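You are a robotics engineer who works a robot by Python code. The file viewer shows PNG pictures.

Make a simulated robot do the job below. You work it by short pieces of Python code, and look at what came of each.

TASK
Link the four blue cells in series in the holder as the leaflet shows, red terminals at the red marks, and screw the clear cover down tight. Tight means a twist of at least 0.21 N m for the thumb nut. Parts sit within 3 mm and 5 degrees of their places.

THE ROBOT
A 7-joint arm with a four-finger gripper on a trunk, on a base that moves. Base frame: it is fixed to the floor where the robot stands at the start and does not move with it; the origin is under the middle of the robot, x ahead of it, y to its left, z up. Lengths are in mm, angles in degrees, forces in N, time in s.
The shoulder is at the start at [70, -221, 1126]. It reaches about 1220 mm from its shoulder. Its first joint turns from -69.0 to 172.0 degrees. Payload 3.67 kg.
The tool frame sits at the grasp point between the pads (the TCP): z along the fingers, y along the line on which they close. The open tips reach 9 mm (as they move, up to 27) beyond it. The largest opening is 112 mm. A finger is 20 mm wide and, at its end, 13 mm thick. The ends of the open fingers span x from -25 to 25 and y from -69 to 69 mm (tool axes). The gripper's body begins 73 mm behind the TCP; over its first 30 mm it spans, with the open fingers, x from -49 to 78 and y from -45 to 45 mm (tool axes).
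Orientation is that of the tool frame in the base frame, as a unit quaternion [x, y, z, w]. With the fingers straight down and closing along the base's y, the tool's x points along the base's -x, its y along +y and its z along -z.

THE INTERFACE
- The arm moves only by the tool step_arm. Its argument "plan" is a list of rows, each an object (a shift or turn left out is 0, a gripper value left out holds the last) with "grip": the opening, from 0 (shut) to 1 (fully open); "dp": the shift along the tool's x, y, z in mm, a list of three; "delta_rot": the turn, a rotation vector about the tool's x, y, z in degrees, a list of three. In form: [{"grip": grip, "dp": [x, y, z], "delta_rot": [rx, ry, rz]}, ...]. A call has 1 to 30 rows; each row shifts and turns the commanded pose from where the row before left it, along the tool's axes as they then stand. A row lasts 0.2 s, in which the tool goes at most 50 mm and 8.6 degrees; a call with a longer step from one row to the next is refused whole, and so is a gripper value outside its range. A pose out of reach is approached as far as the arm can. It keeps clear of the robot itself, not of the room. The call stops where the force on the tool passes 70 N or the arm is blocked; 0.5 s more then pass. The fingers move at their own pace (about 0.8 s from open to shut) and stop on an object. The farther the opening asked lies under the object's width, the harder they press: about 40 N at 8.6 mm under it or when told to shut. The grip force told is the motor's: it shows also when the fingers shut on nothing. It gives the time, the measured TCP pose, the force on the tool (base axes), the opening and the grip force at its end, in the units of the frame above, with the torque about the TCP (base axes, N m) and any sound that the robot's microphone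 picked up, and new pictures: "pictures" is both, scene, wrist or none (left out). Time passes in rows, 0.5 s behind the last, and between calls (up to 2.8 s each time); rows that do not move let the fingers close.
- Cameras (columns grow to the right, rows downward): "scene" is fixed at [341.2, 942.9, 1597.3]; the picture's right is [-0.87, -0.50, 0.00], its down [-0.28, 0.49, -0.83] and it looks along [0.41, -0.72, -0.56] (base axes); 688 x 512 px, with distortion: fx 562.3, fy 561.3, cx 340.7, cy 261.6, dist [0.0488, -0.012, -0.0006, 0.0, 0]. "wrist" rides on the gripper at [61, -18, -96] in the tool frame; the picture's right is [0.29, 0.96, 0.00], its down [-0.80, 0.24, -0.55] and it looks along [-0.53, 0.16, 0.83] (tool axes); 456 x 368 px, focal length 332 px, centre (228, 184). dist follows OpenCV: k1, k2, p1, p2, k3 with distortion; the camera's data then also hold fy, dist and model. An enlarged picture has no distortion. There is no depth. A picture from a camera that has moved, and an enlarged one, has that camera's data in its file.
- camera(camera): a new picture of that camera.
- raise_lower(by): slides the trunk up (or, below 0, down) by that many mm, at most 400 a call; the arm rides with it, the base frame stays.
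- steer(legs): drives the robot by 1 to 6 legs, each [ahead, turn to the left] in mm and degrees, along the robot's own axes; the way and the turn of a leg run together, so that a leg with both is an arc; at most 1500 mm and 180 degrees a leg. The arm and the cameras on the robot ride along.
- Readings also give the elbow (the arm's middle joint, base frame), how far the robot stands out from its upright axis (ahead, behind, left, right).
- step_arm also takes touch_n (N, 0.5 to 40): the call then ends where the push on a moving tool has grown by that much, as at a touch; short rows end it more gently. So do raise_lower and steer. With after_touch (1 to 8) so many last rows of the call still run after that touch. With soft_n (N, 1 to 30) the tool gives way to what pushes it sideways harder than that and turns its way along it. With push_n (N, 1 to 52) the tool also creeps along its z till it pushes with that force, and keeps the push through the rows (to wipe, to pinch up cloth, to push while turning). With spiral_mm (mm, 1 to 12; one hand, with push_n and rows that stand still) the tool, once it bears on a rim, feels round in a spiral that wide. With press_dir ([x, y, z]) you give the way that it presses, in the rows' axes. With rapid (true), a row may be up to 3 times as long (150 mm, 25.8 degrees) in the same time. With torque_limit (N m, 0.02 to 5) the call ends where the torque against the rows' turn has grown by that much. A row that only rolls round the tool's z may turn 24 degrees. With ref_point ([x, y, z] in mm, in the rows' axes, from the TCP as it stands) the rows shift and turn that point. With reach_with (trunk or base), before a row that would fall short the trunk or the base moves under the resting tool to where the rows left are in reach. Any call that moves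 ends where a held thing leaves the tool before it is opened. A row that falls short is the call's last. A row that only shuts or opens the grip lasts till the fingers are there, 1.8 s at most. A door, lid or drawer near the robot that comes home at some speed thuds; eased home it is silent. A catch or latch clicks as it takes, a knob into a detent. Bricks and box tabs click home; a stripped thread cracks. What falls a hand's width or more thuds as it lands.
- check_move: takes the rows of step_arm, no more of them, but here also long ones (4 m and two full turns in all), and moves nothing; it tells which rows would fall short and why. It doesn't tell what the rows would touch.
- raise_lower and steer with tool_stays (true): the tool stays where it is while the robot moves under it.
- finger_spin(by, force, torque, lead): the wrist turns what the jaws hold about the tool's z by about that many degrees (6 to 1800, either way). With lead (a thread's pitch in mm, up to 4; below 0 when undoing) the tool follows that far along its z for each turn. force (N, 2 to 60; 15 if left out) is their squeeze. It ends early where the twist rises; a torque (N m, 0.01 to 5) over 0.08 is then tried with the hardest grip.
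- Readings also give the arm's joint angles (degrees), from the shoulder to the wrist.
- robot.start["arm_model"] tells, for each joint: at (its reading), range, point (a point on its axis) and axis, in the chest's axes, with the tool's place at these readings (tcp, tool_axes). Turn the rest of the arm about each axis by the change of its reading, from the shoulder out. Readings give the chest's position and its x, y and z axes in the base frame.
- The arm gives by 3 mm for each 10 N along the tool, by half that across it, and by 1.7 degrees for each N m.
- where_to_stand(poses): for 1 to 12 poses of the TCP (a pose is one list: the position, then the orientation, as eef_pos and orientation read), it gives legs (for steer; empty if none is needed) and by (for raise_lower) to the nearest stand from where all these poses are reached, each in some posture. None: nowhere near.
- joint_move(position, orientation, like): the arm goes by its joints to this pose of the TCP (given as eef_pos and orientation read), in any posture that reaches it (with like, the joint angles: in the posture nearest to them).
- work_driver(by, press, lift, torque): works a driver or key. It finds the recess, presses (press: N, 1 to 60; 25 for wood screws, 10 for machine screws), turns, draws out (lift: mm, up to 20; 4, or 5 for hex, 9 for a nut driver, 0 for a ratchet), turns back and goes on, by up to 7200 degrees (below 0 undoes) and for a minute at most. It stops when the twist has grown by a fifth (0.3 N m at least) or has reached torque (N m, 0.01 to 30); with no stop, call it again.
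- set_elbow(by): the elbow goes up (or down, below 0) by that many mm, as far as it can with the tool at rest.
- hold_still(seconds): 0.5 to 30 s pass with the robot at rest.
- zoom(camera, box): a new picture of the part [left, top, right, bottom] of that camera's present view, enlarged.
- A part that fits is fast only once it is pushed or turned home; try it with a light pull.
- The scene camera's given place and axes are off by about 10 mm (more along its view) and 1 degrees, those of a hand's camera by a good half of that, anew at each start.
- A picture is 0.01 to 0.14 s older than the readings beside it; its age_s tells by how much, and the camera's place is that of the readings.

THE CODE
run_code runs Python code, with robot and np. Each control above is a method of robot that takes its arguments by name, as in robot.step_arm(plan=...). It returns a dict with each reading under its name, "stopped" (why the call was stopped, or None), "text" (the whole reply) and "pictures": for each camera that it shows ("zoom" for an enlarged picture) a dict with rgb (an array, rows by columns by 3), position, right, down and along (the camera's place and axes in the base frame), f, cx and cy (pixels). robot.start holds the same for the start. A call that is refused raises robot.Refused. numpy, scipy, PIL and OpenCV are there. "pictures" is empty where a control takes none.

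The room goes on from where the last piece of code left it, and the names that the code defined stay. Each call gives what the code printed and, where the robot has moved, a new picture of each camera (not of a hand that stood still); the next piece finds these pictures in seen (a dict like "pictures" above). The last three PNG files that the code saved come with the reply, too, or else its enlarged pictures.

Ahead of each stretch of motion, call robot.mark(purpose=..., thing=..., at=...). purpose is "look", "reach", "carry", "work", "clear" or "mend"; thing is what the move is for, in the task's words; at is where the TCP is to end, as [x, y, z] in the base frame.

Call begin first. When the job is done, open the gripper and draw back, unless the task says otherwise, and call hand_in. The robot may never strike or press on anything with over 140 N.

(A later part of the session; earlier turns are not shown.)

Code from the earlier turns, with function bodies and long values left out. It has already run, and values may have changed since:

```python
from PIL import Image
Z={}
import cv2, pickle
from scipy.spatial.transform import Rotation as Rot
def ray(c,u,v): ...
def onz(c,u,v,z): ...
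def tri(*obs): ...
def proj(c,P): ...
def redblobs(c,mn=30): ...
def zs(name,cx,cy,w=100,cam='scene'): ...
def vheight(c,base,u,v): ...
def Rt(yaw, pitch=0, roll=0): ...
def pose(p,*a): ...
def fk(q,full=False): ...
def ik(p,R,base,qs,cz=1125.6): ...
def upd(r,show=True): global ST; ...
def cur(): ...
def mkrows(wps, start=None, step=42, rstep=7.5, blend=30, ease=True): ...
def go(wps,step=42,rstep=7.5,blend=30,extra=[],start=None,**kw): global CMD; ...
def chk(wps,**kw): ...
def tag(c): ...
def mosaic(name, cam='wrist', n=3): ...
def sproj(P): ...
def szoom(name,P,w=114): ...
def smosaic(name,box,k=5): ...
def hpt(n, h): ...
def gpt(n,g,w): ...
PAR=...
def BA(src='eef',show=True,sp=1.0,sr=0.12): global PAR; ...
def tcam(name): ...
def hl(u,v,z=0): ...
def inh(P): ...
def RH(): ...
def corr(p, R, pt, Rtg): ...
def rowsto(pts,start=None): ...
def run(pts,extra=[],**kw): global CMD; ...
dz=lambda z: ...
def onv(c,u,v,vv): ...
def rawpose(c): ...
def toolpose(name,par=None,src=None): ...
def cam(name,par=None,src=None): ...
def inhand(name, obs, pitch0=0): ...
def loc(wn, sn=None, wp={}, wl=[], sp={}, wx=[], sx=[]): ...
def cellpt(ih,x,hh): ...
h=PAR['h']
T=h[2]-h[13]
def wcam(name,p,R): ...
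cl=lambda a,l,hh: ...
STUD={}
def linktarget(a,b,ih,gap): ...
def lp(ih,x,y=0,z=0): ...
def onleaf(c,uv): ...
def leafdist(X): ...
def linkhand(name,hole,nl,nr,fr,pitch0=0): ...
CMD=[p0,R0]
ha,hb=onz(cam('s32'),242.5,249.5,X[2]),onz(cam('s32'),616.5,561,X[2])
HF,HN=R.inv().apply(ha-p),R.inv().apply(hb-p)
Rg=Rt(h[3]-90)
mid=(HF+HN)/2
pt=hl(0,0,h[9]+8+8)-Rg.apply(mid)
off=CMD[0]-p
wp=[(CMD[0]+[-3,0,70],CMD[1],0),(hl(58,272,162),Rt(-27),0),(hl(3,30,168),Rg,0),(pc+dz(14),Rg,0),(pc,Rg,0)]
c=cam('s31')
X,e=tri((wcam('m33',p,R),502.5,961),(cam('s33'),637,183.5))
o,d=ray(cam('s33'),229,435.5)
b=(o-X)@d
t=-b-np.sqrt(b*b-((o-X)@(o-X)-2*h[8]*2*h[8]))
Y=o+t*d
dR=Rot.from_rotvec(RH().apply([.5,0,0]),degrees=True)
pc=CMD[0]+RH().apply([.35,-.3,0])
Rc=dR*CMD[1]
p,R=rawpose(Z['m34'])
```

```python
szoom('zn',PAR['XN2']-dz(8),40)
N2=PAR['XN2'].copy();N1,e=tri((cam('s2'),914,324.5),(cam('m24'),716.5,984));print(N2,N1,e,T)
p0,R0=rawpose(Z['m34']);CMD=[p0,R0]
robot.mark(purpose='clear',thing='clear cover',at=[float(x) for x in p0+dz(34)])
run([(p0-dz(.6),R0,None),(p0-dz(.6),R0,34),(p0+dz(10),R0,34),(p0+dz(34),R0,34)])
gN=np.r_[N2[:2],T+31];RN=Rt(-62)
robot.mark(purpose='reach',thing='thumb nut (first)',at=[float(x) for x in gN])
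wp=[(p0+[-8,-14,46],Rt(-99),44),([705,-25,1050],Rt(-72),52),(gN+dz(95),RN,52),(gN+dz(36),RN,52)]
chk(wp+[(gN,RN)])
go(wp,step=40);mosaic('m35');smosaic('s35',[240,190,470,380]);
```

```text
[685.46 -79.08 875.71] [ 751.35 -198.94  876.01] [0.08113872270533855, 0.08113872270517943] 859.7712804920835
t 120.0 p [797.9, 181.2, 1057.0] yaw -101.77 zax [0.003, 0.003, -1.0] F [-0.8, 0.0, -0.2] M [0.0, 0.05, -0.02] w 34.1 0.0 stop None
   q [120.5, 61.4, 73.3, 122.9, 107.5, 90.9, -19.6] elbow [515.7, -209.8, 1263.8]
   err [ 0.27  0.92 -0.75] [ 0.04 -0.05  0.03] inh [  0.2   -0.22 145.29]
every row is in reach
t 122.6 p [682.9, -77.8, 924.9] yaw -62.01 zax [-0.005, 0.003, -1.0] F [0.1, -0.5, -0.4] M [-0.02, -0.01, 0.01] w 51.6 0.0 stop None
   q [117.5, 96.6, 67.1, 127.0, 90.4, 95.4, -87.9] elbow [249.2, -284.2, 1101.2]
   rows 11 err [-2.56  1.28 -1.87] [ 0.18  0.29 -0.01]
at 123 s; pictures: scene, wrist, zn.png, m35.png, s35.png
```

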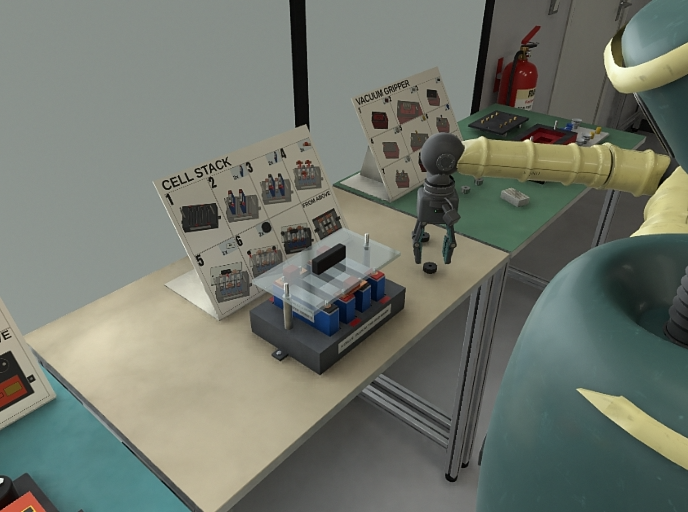

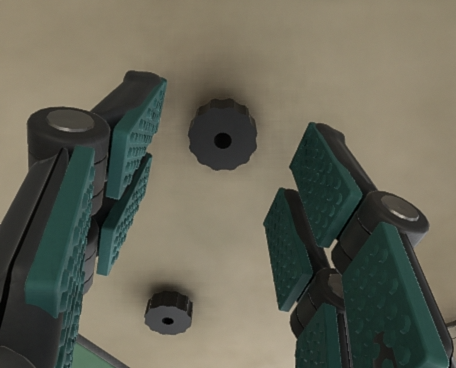

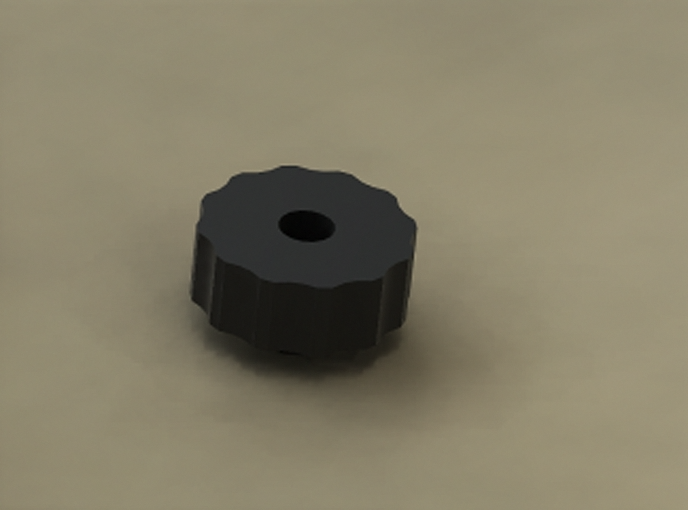

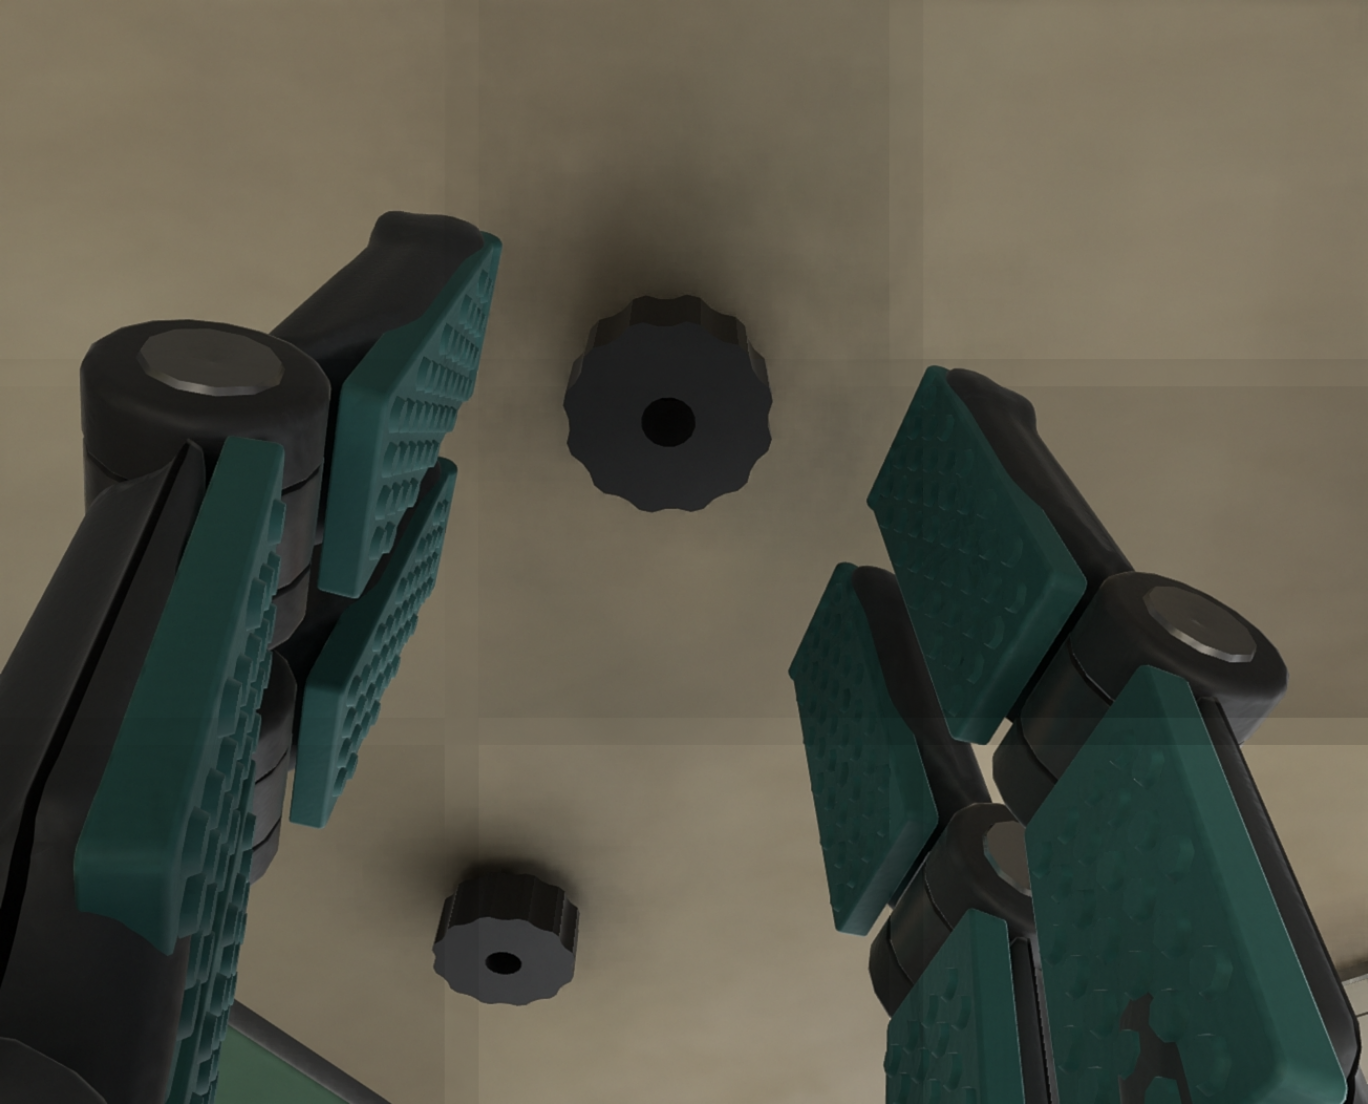

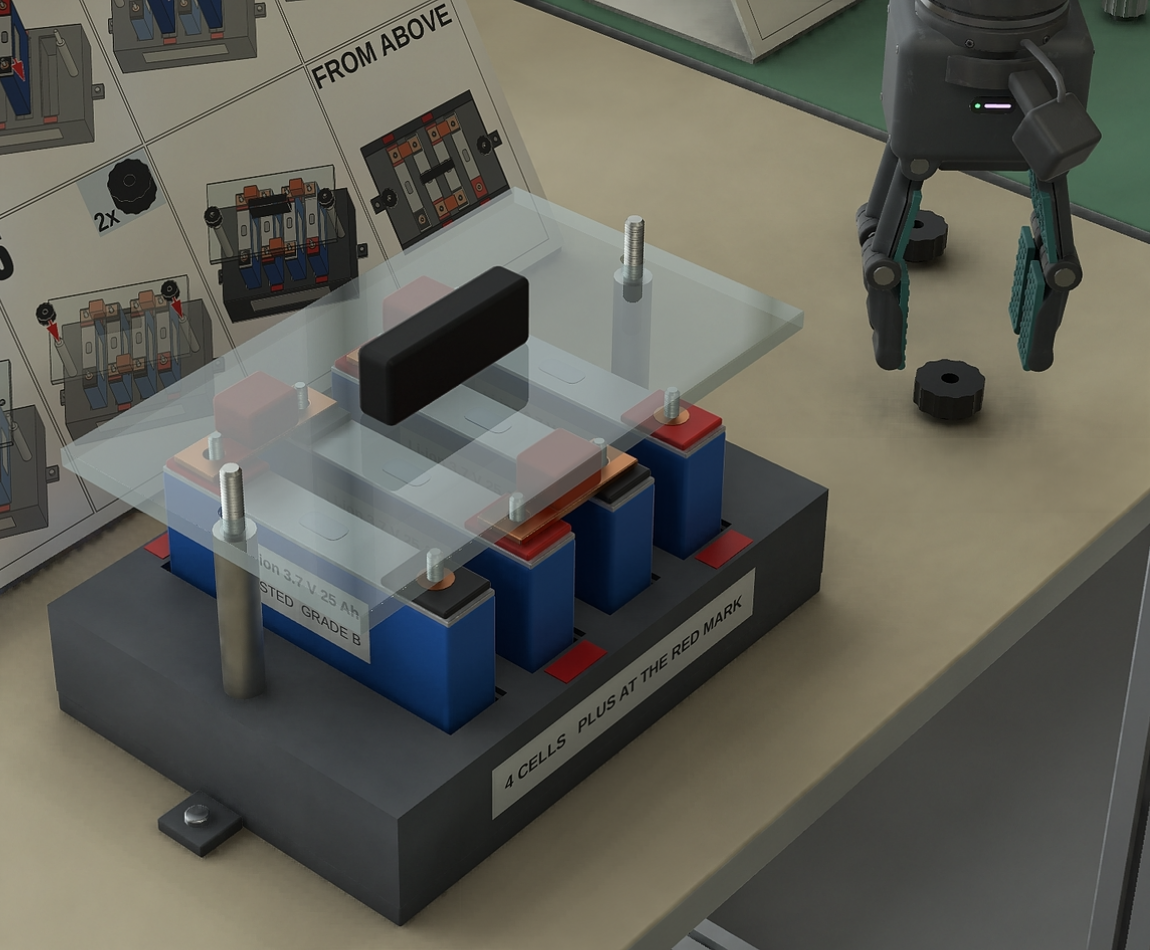

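```python
p,R=loc('m35','s35',wx=[(N2,(668,422)),(N1,(504,963))],sp={'g.led':(977.5,106),'g.p+':(919,167),'g.k+':(882,275),'g.k-':(1063,275)})
c=wcam('m35',p,R);X=onz(c,668,422,N2[2]);print(X,R.inv().apply(X-p))
for uv in [(645,511),(698,510),(602,490),(572,452),(566,405),(772,399),(767,447)]:
    d=R.inv().apply(onz(c,*uv,N2[2])-X);print(round(np.linalg.norm(d),1),round(np.degrees(np.arctan2(d[1],d[0]))%30,1),end=' | ')
pc,Rc=corr(p,R,X+dz(14.5),RN);print(pc-CMD[0])
go([(pc+dz(17),Rc,44),(pc,Rc,44)],step=18,extra=[{},{'grip':0.0}])
mosaic('m36');szoom('s36',N2+dz(20),90);
```

```text
loc [ 0.7   0.35  0.3  -0.   -0.04  0.03] res [ 0.5  0.1  0.5  0.4 -0.9 -0.5 -0.9 -0.8  0.6  0.1 -0.2  1. ]
[685.35 -79.14 875.71] [-2.37  0.72 49.51]
16.0 27.0 | 16.0 26.4 | 15.8 25.1 | 15.7 24.3 | 15.5 23.5 | 16.0 29.6 | 15.7 28.6 | [  1.56  -1.62 -35.02]
t 124.0 p [685.0, -79.0, 891.1] yaw -62.01 zax [0.002, -0.001, -1.0] F [0.4, -0.2, -0.3] M [0.02, -0.03, -0.01] w 29.1 39.5 stop None
   q [115.7, 96.8, 64.3, 127.0, 87.4, 91.6, -88.1] elbow [249.9, -286.6, 1103.3]
   rows 4 err [-2.02  1.7  -0.65] [0.11 0.12 0.01]
at 124 s; pictures: scene, wrist, m36.png, s36.png
```

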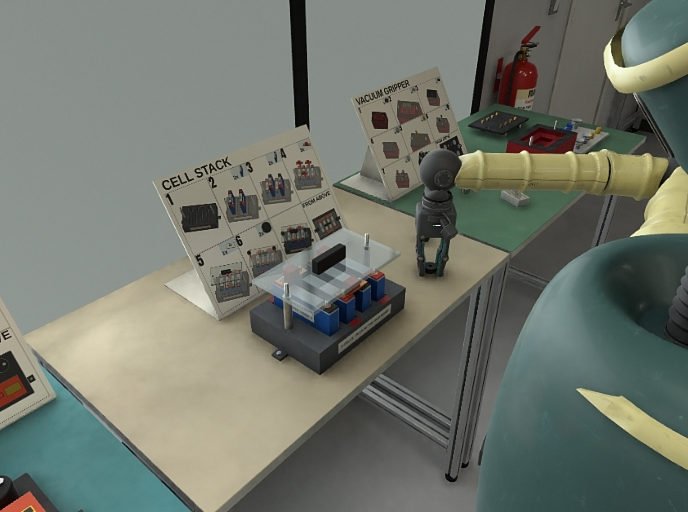

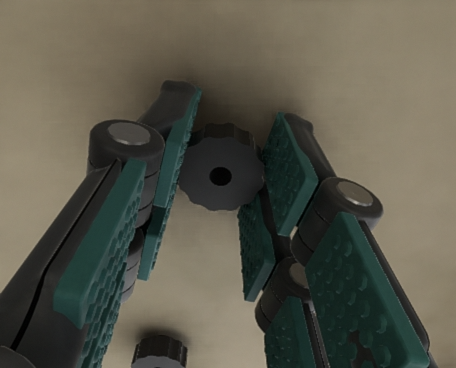

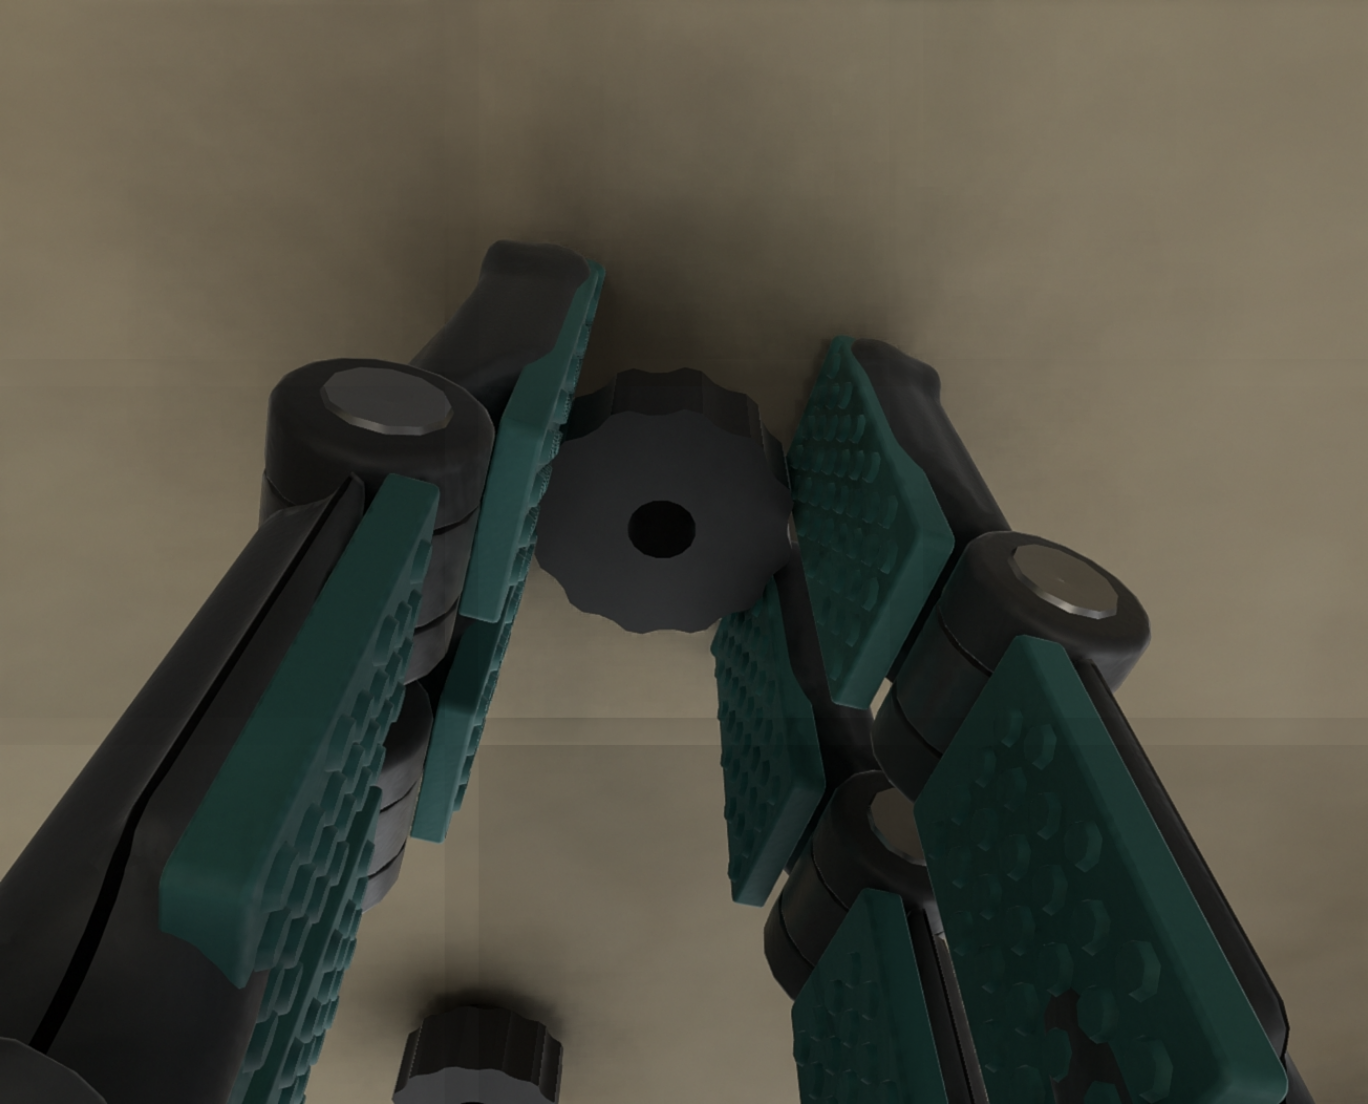

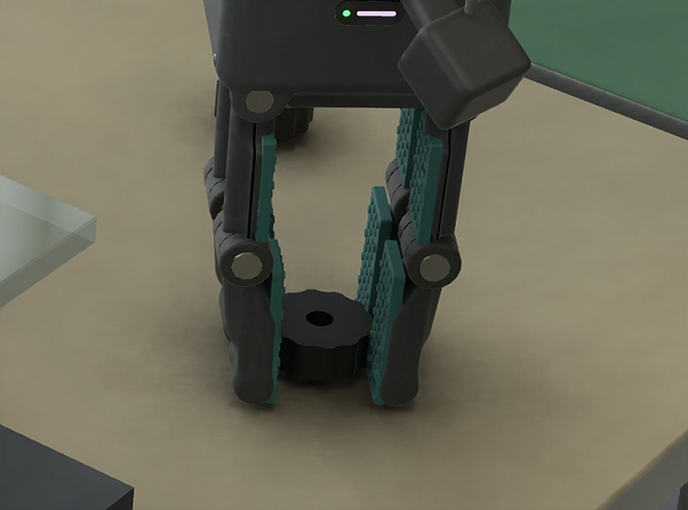

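```python
def nuthand(name,uv):
    o,d=ray(tcam(name),*uv);t=-(o[:2]@d[:2])/(d[:2]@d[:2]);return o+t*d
NT=nuthand('m36',(662,529));print(NT)
p,R=rawpose(Z['m36']);off=CMD[0]-p;print(off,R.inv().apply(N2-p))
P2=hl(0,-h[8],h[9]);P1=hl(0,h[8],h[9])
pt=P2+dz(5+16+NT[2]);pc=pt+off*.5
wp=[(CMD[0]+[0,5,110],RN,0),(pc+[-22,-36,26],RN,0),(pc+dz(16),RN,0),(pc,RN,0)]
robot.mark(purpose='carry',thing='thumb nut to the right post',at=[float(x) for x in pt-dz(6)])
go(wp,step=36,extra=[{},{}]);mosaic('m37');szoom('s37',P2+dz(30),90);
```

```text
[-0.01 -0.02 14.32]
[ 2.4  -1.43  0.54] [-0.2   0.82 15.5 ]
t 126.6 p [775.1, 72.2, 1046.2] yaw -62.01 zax [-0.007, -0.0, -1.0] F [0.3, 0.3, 0.0] M [-0.02, 0.01, -0.02] w 29.1 39.7 stop None
   q [120.1, 73.8, 73.5, 123.0, 104.0, 96.2, -70.1] elbow [427.2, -260.2, 1210.2]
   rows 12 err [-0.6   3.05 -0.49] [-0.02  0.41 -0.01]
at 127 s; pictures: scene, wrist, m37.png, s37.png
```

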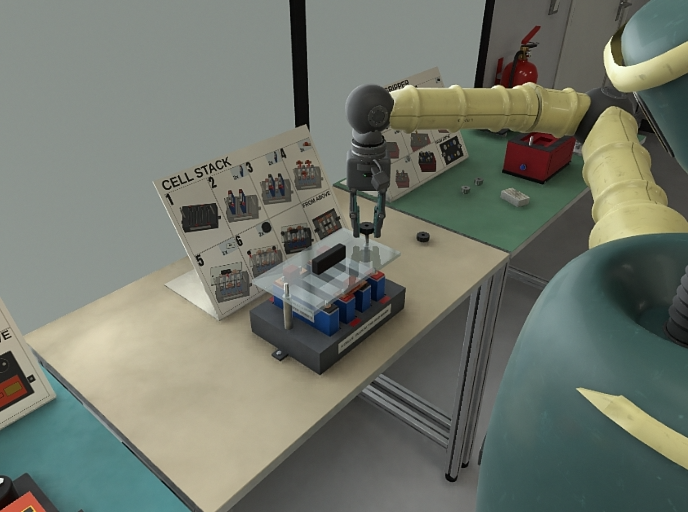

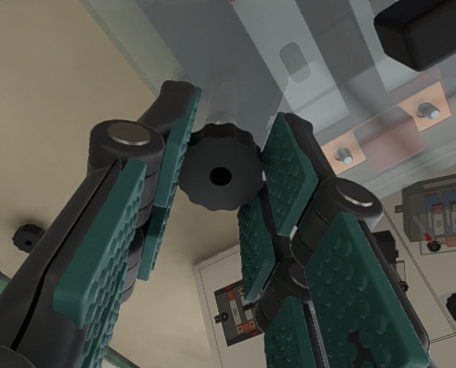

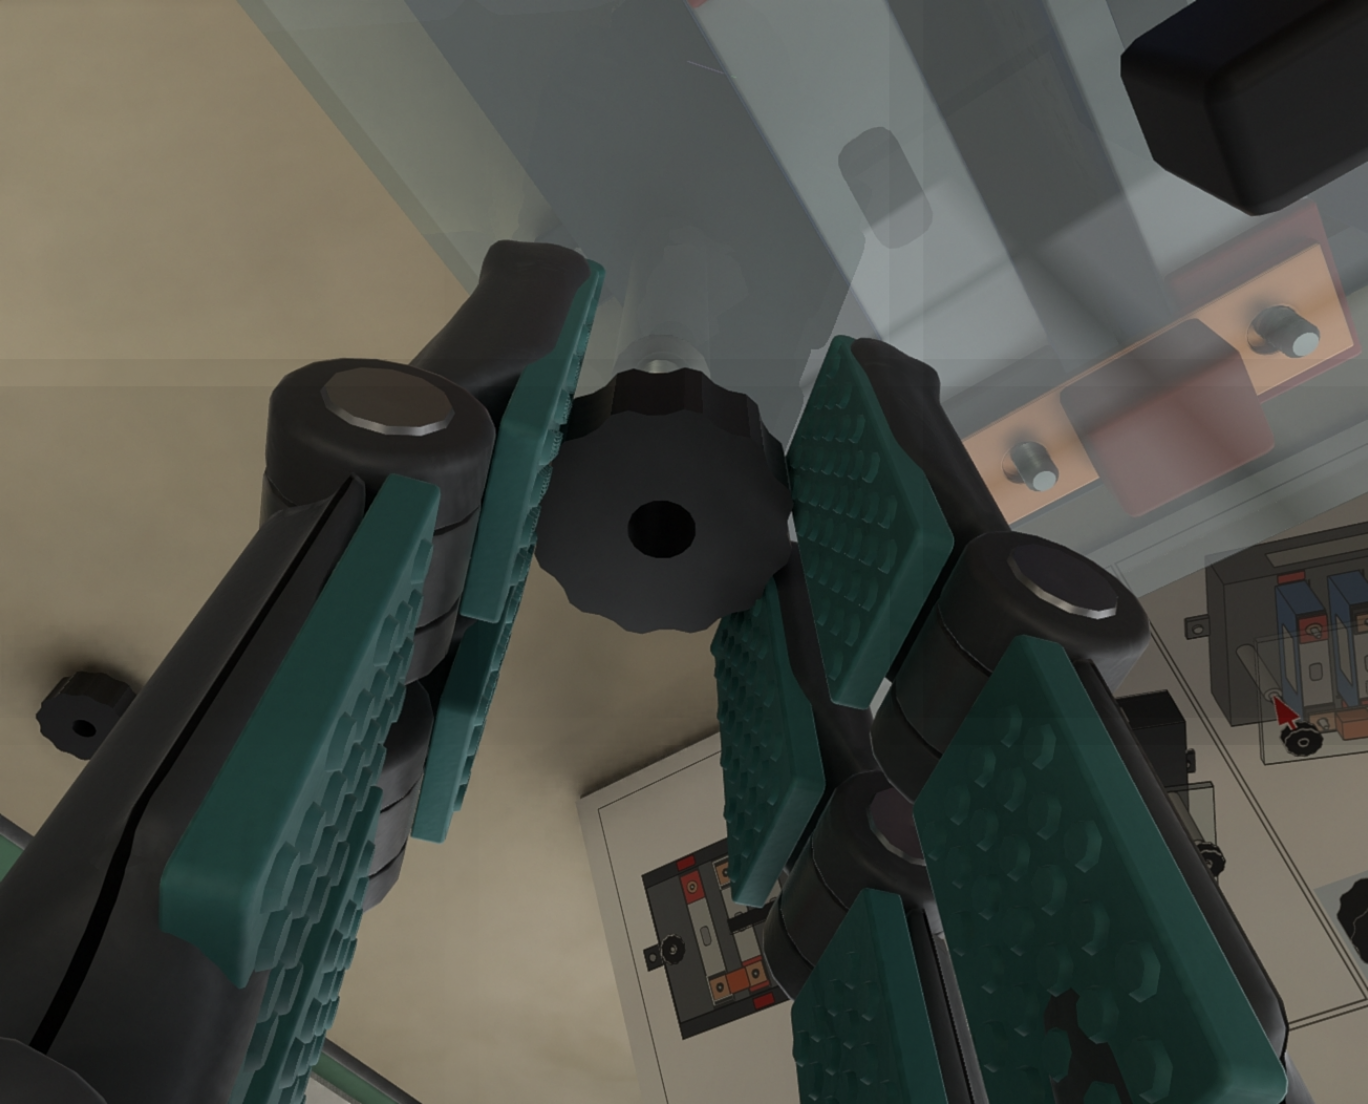

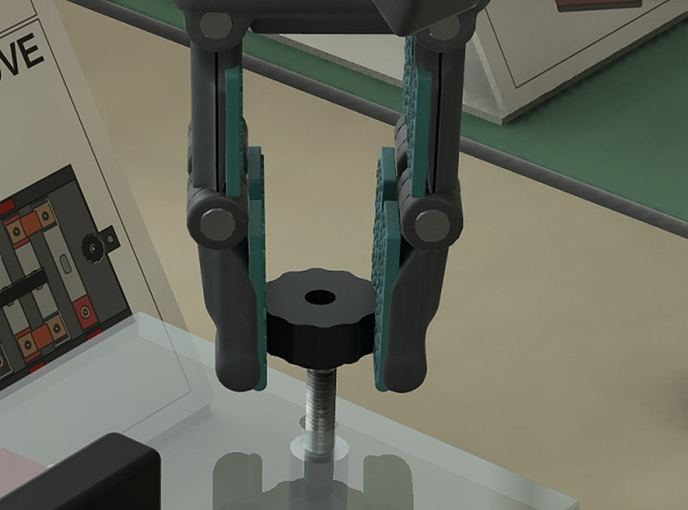

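```python
p,R=loc('m37','s37',wx=[(STUD['f3'],(1305,344)),(STUD['f4'],(1044,480)),(PAR['XLF1'],(598,809)),(N1,(84,728))],wl=[(1,-h[12],0,(406,0)),(1,-h[12],0,(572,232))],
  sp={'g.p+':(216,25),'g.k+':(217.5,225),'g.k-':(432.5,226.5)},sx=[(NT,(320,297))])
print(inh(p+R.apply(NT)),inh(p+R.apply(NT+dz(16))),R.apply([0,0,1]))
X,e=tri((wcam('m37',p,R),662,529),(cam('s37'),320,297));print(inh(X),e)
print(proj(wcam('m37',p,R),hl(0,-h[8],h[10])))
zs('z3',220,125,70,'wrist');Z['z3']['cam']='wrist';c=wcam('z3',p,R);im=np.clip(c['rgb'].astype(float)*2,0,255).astype(np.uint8).copy()
for a in np.linspace(0,6.28,30):
    u=proj(c,hl(8*np.cos(a),-h[8]+8*np.sin(a),h[10]));cv2.circle(im,(int(u[0]),int(u[1])),1,(255,0,0),-1)
Image.fromarray(im).save('z3.png')
```

```text
loc [-0.22 -1.33 -0.54 -0.   -0.02  0.02] res [-0.8 -0.1  1.2 -0.2 -0.4  0.4  1.  -0.7  0.3  1.1 -0.4  0.7 -1.2 -0.3  1.2 -0.8  0.   0.2]
[   0.15 -112.36  119.58] [   0.06 -112.37  103.58] [-0.01  0.   -1.  ]
[   0.1  -112.3   119.73] [0.022059208888601918, 0.022059208888682538]
[661.39 380.9 ]
at 127 s; pictures: z3.png
```

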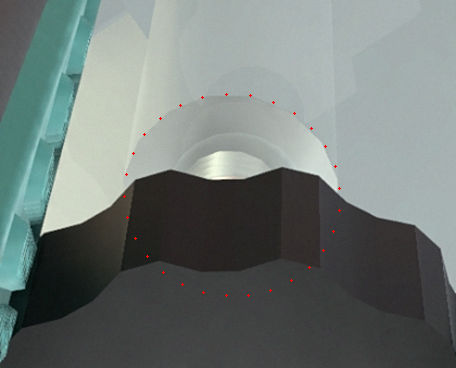

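```python
pc,Rc=corr(p,R,P2+dz(3+16+NT[2]),RN);print(RH().inv().apply(pc-CMD[0]))
run([(pc-dz(z),Rc,0) for z in [0,1,2,3,4,5,6,7,8,9,10,11.5,13,14.5,16,17.5,19,20.5,22]],touch_n=5)
mosaic('m38');szoom('s38',P2+dz(30),90);p,R=rawpose(Z['m38']);print(inh(p+R.apply(NT+dz(16))))
```

```text
[-0.25 -1.67 -1.19]
t 130.4 p [775.6, 69.0, 1029.8] yaw -62.01 zax [0.001, 0.009, -1.0] F [0.3, 3.2, -0.8] M [0.08, 0.0, 0.0] w 29.1 39.8 stop stopped in row 16: the force on the tool changed by as much as was asked; the commanded pose now lies on the row's line, as far along as the tool got
   q [119.4, 74.5, 72.5, 123.7, 102.6, 94.5, -70.5] elbow [424.9, -260.7, 1200.3]
   err [0.48 1.43 6.3 ] [0.53 0.3  0.04] inh [   1.25 -114.61  118.09]
 ["stopped in row 16: the force on the tool changed by as much as was asked; the commanded pose now lies on the row's line, as far along as the tool got"]
[   0.69 -113.89   87.98]
at 130 s; pictures: scene, wrist, m38.png, s38.png
```

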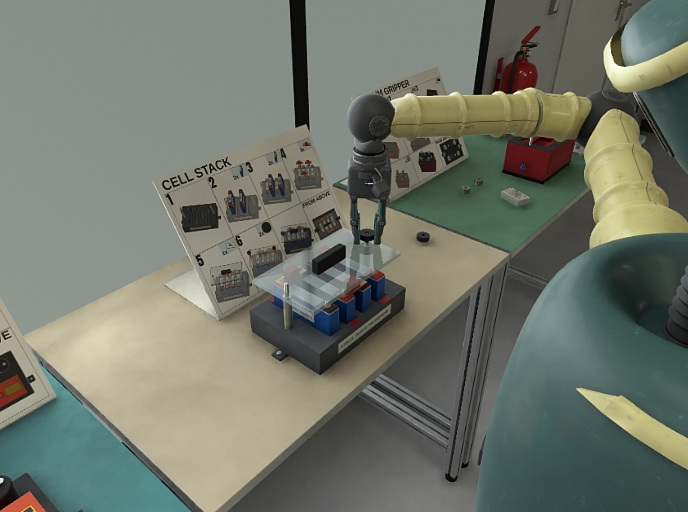

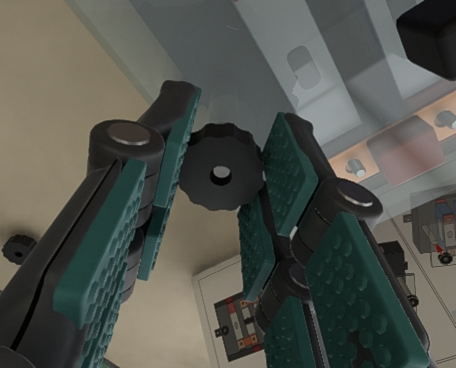

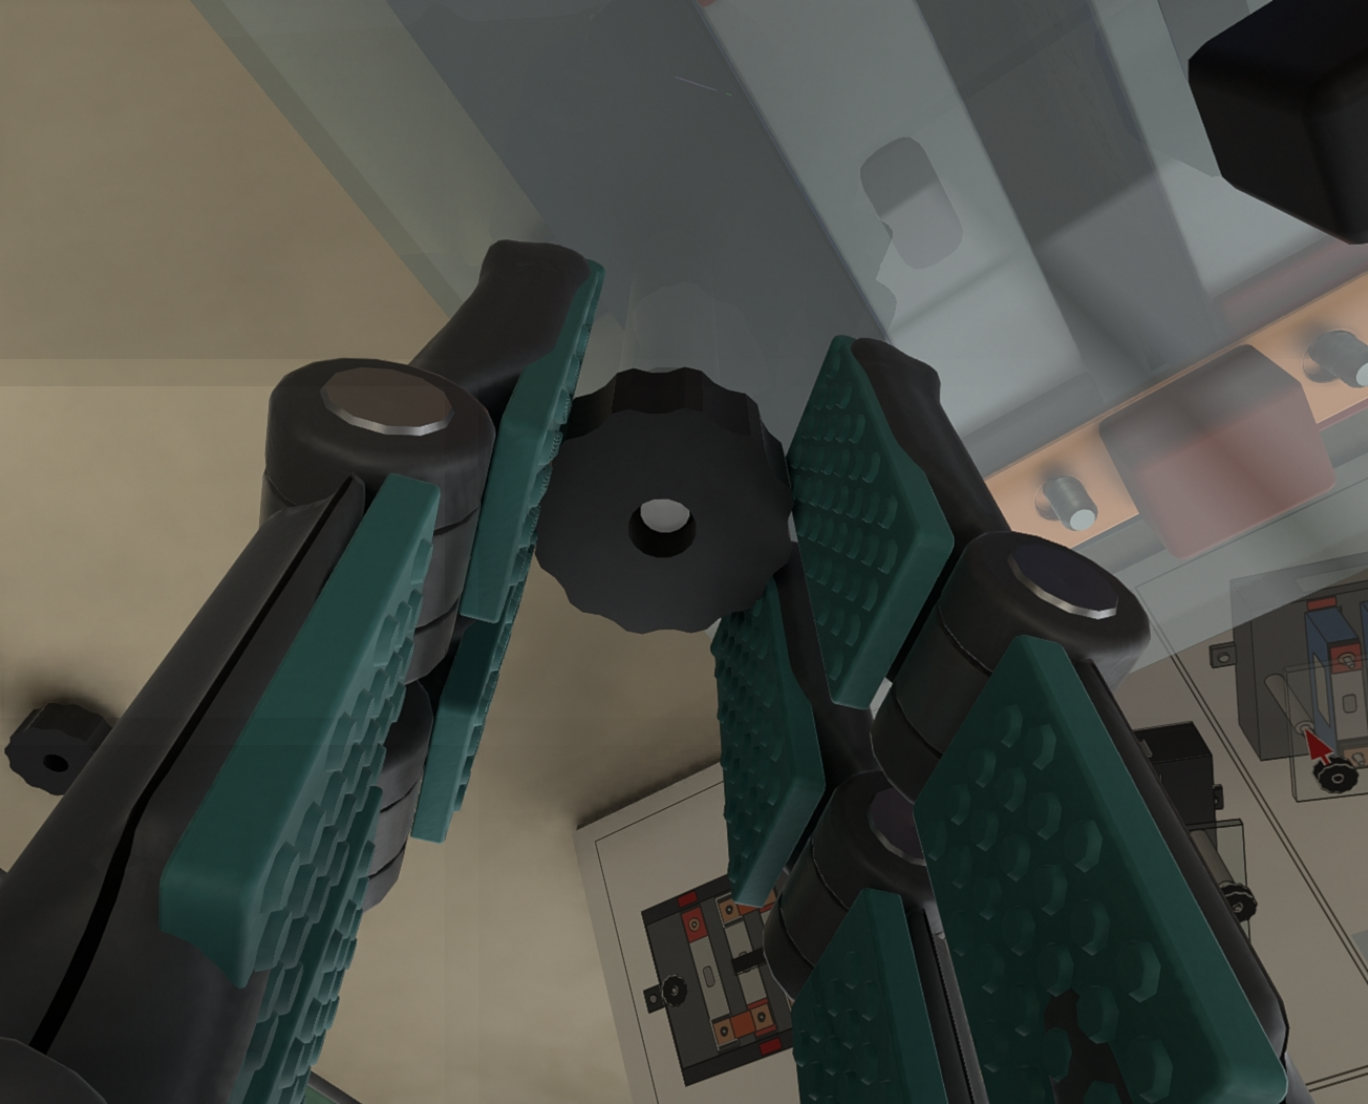

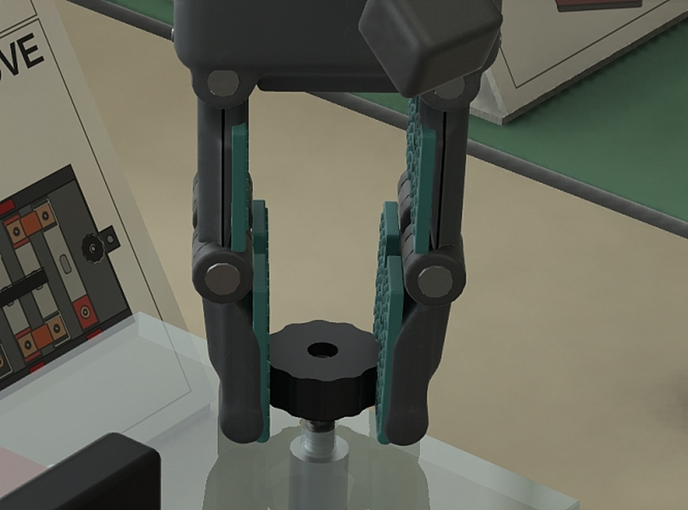

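```python
z0=inh(vheight(cam('s38'),P2,322.5,349.5));print('nut top',z0)
robot.mark(purpose='work',thing='thumb nut on the right post (screw down)',at=[float(x) for x in hl(0,-h[8],111)])
r=upd(robot.finger_spin(by=360,lead=1.25,force=15,torque=0.32));print(r['text'])
mosaic('m39');szoom('s39',P2+dz(30),90);p,R=rawpose(Z['m39']);print(inh(p))
```

```text
nut top [   0.06 -113.95  103.07]
t 142.9 p [773.7, 70.3, 1026.8] yaw 118.25 zax [0.003, 0.001, -1.0] F [-0.1, 0.6, -0.3] M [0.01, 0.0, 0.0] w 43.7 0.1 stop None
   q [142.3, 70.1, 45.3, 123.9, 106.1, 85.9, 107.5] elbow [414.5, -247.7, 1273.2]
clock: 142.9
eef_pos: [773.7, 70.3, 1026.8]
orientation: [0.858, -0.513, 0.001, -0.001]
contact_force: [-0.1, 0.6, -0.3]
mean force: [0.2, -0.1, -0.55]
moment: [0.01, 0.0, 0.0]
gripper_width: 43.7
gripper_force: 0.1
joint angles: [142.3, 70.1, 45.3, 123.9, 106.1, 85.9, 107.5]
elbow: [414.5, -247.7, 1273.2]
trunk travel left (down, up): [-576.0, 264.0]
robot x, y, heading: [215.0, 457.6, -1.1]
stands out: [639.0, 280.0, 300.0, 795.0]
chest position: [212.9, 457.0, 1127.4]
chest axes: [[0.9999, -0.0172, 0.0], [0.0172, 0.9999, 0.0004], [-0.0001, -0.0004, 1.0]]
fingers rolled: 360.0
strokes: 3
[  -0.96 -113.23  115.91]
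at 143 s; pictures: scene, wrist, m39.png, s39.png
```

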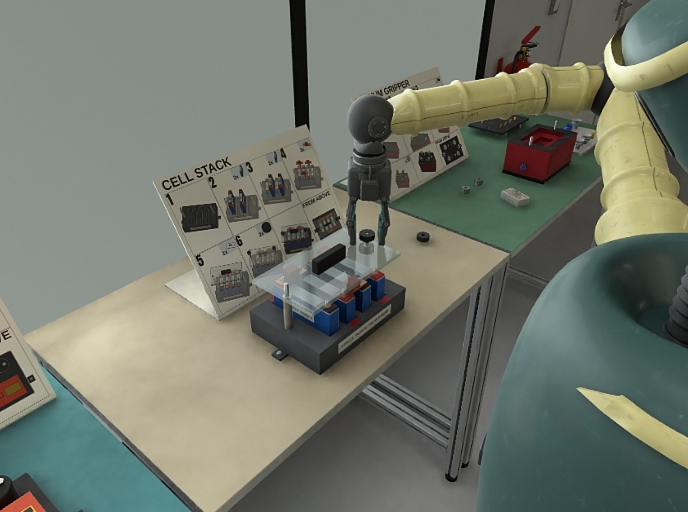

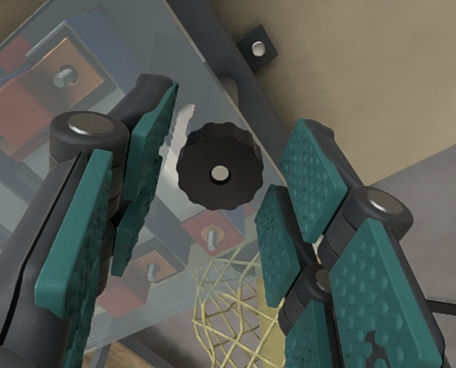

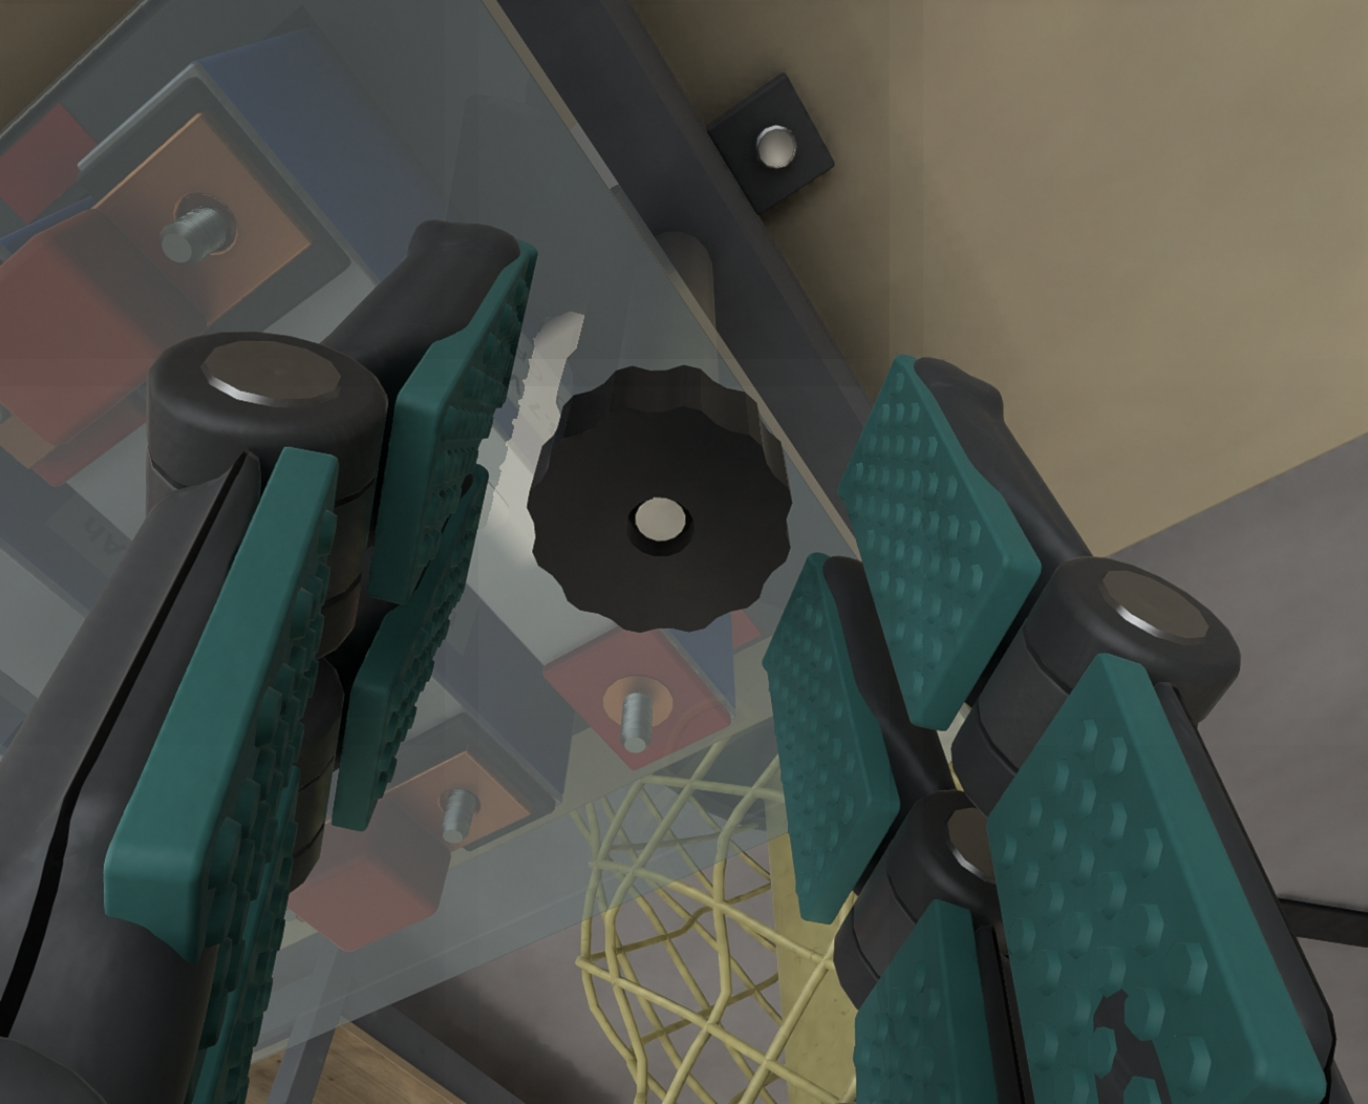

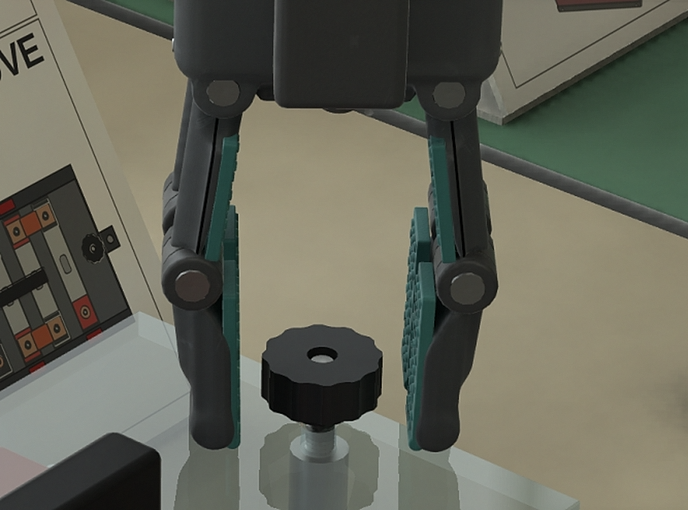

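```python
print('nut top',inh(vheight(cam('s39'),P2,322,354.5)))
r=upd(robot.finger_spin(by=1800,lead=1.25,force=15,torque=0.32));print(r['text'])
mosaic('m40');szoom('s40',P2+dz(30),90);p,R=rawpose(Z['m40']);print(inh(p))
```

```text
nut top [   0.13 -113.89  101.53]
t 196.9 p [773.4, 68.9, 1022.8] yaw -89.11 zax [0.01, 0.01, -1.0] F [-0.2, -0.2, -0.3] M [-0.02, -0.01, -0.09] w 43.7 0.1 stop the twist at the wrist rose to the torque asked for
   q [152.3, 65.9, 31.9, 124.2, 108.9, 79.0, -47.2] elbow [405.0, -235.8, 1318.0]
clock: 196.9
eef_pos: [773.4, 68.9, 1022.8]
orientation: [0.702, 0.713, 0.007, 0.0]
contact_force: [-0.2, -0.2, -0.3]
mean force: [0.94, -0.29, 0.54]
moment: [-0.02, -0.01, -0.09]
gripper_width: 43.7
gripper_force: 0.1
joint angles: [152.3, 65.9, 31.9, 124.2, 108.9, 79.0, -47.2]
elbow: [405.0, -235.8, 1318.0]
trunk travel left (down, up): [-576.0, 264.0]
robot x, y, heading: [215.0, 457.6, -1.1]
stands out: [626.0, 280.0, 300.0, 785.0]
chest position: [213.0, 456.8, 1127.4]
chest axes: [[0.9999, -0.0172, -0.0001], [0.0172, 0.9999, 0.0006], [0.0001, -0.0006, 1.0]]
fingers rolled: 1149.0
strokes: 9
stopped: the twist at the wrist rose to the torque asked for
[  -1.28 -114.8   111.38]
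at 197 s; pictures: scene, wrist, m40.png, s40.png
```

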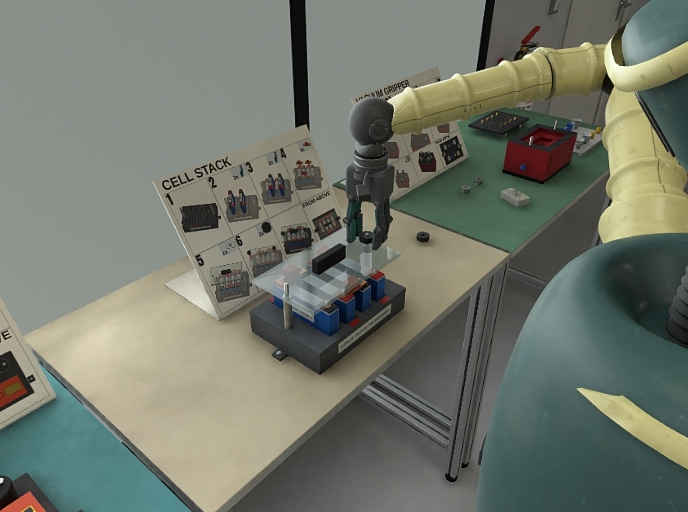

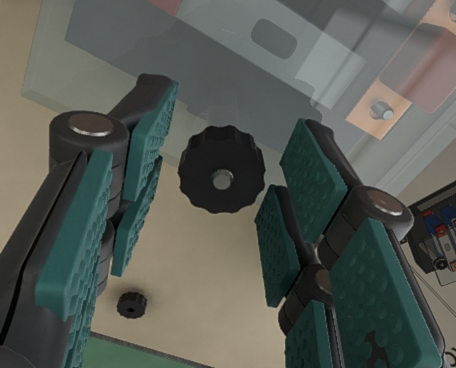

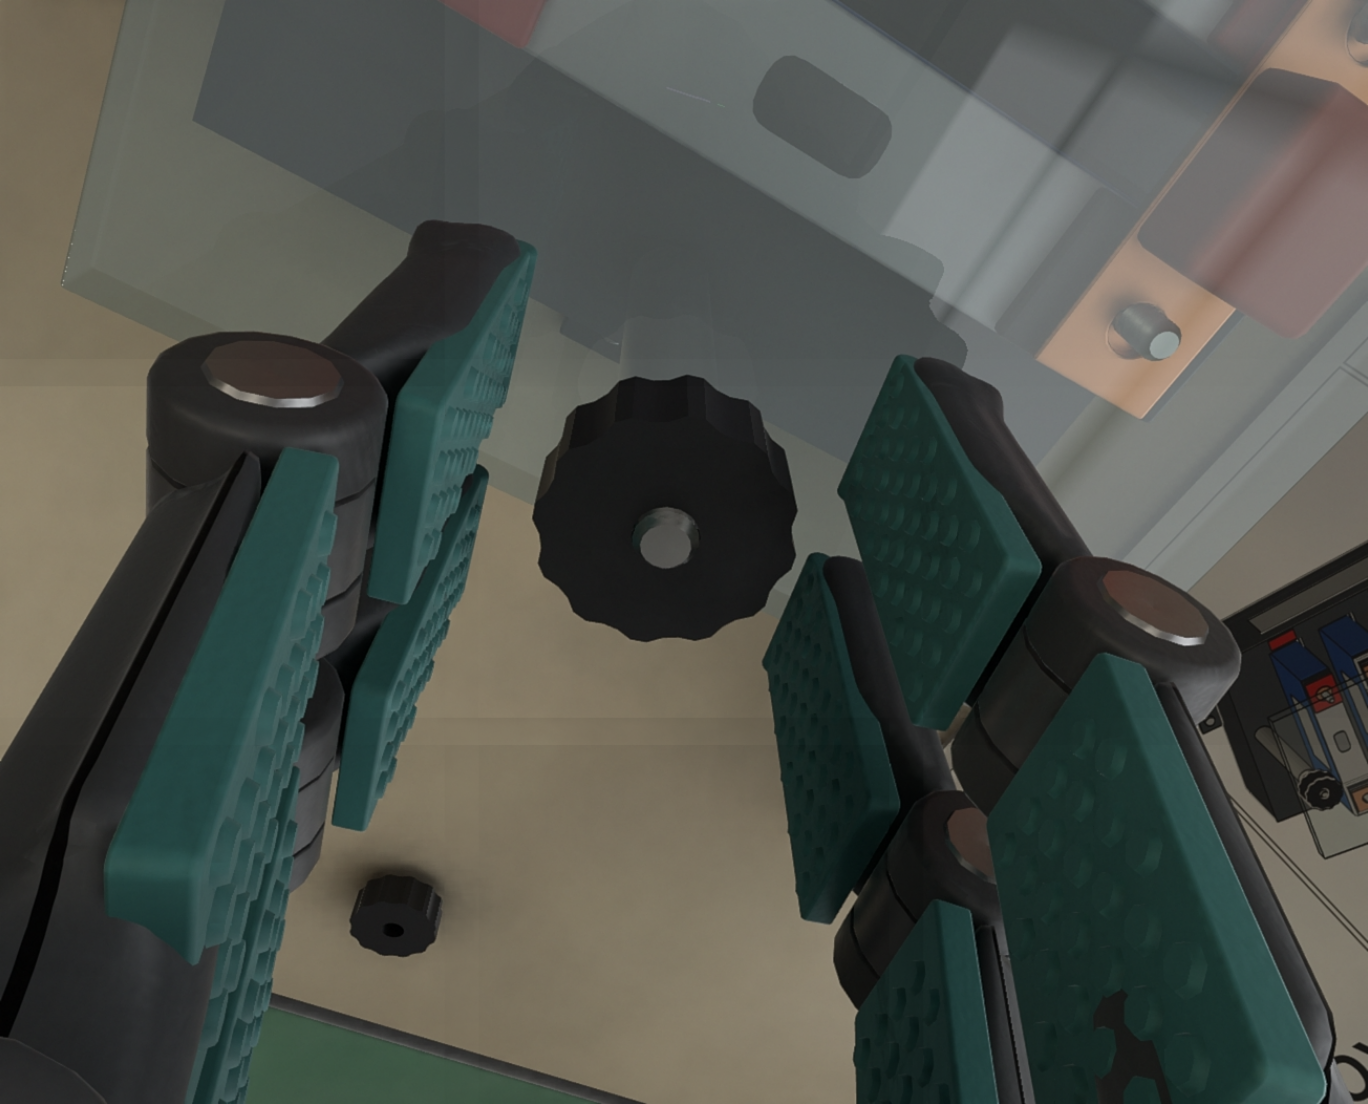

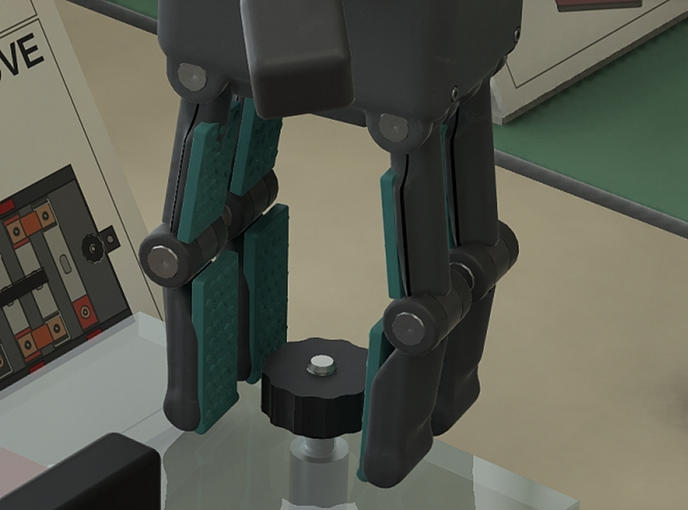

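```python
r=upd(robot.hold_still(seconds=0.5))
c=szoom('z4',P2-dz(10),40);c=cam('z4');im=np.clip(c['rgb'].astype(float)**.6*255**.4,0,255).astype(np.uint8).copy()
for a in np.linspace(0,6.28,40):
    for rr,zz,col in [(16,97.2,(255,0,0)),(16,85.2,(0,255,0))]:
        u=proj(c,hl(rr*np.cos(a),-h[8]+rr*np.sin(a),zz));cv2.circle(im,(int(u[0]),int(u[1])),1,col,-1)
Image.fromarray(im).save('z4.png')
c=szoom('z5',N1-dz(8),40);c=cam('z5');im=np.clip(c['rgb'].astype(float)**.5*255**.5,0,255).astype(np.uint8).copy()
for a in np.linspace(0,6.28,40):
    for rr,zz,col in [(16,0,(255,0,0)),(16,-12,(0,255,0)),(8,-17,(0,0,255))]:
        u=proj(c,N1+[rr*np.cos(a),rr*np.sin(a),zz]);cv2.circle(im,(int(u[0]),int(u[1])),1,col,-1)
Image.fromarray(im).save('z5.png')
```

```text
t 197.4 p [773.6, 68.9, 1022.8] yaw -89.11 zax [0.01, 0.01, -1.0] F [-0.6, 0.7, -0.2] M [0.04, -0.01, -0.01] w 43.7 0.0 stop None
   q [152.3, 65.9, 31.9, 124.2, 108.9, 79.0, -47.2] elbow [405.0, -235.8, 1318.0]
at 197 s; pictures: scene, wrist, z4.png, z5.png
```

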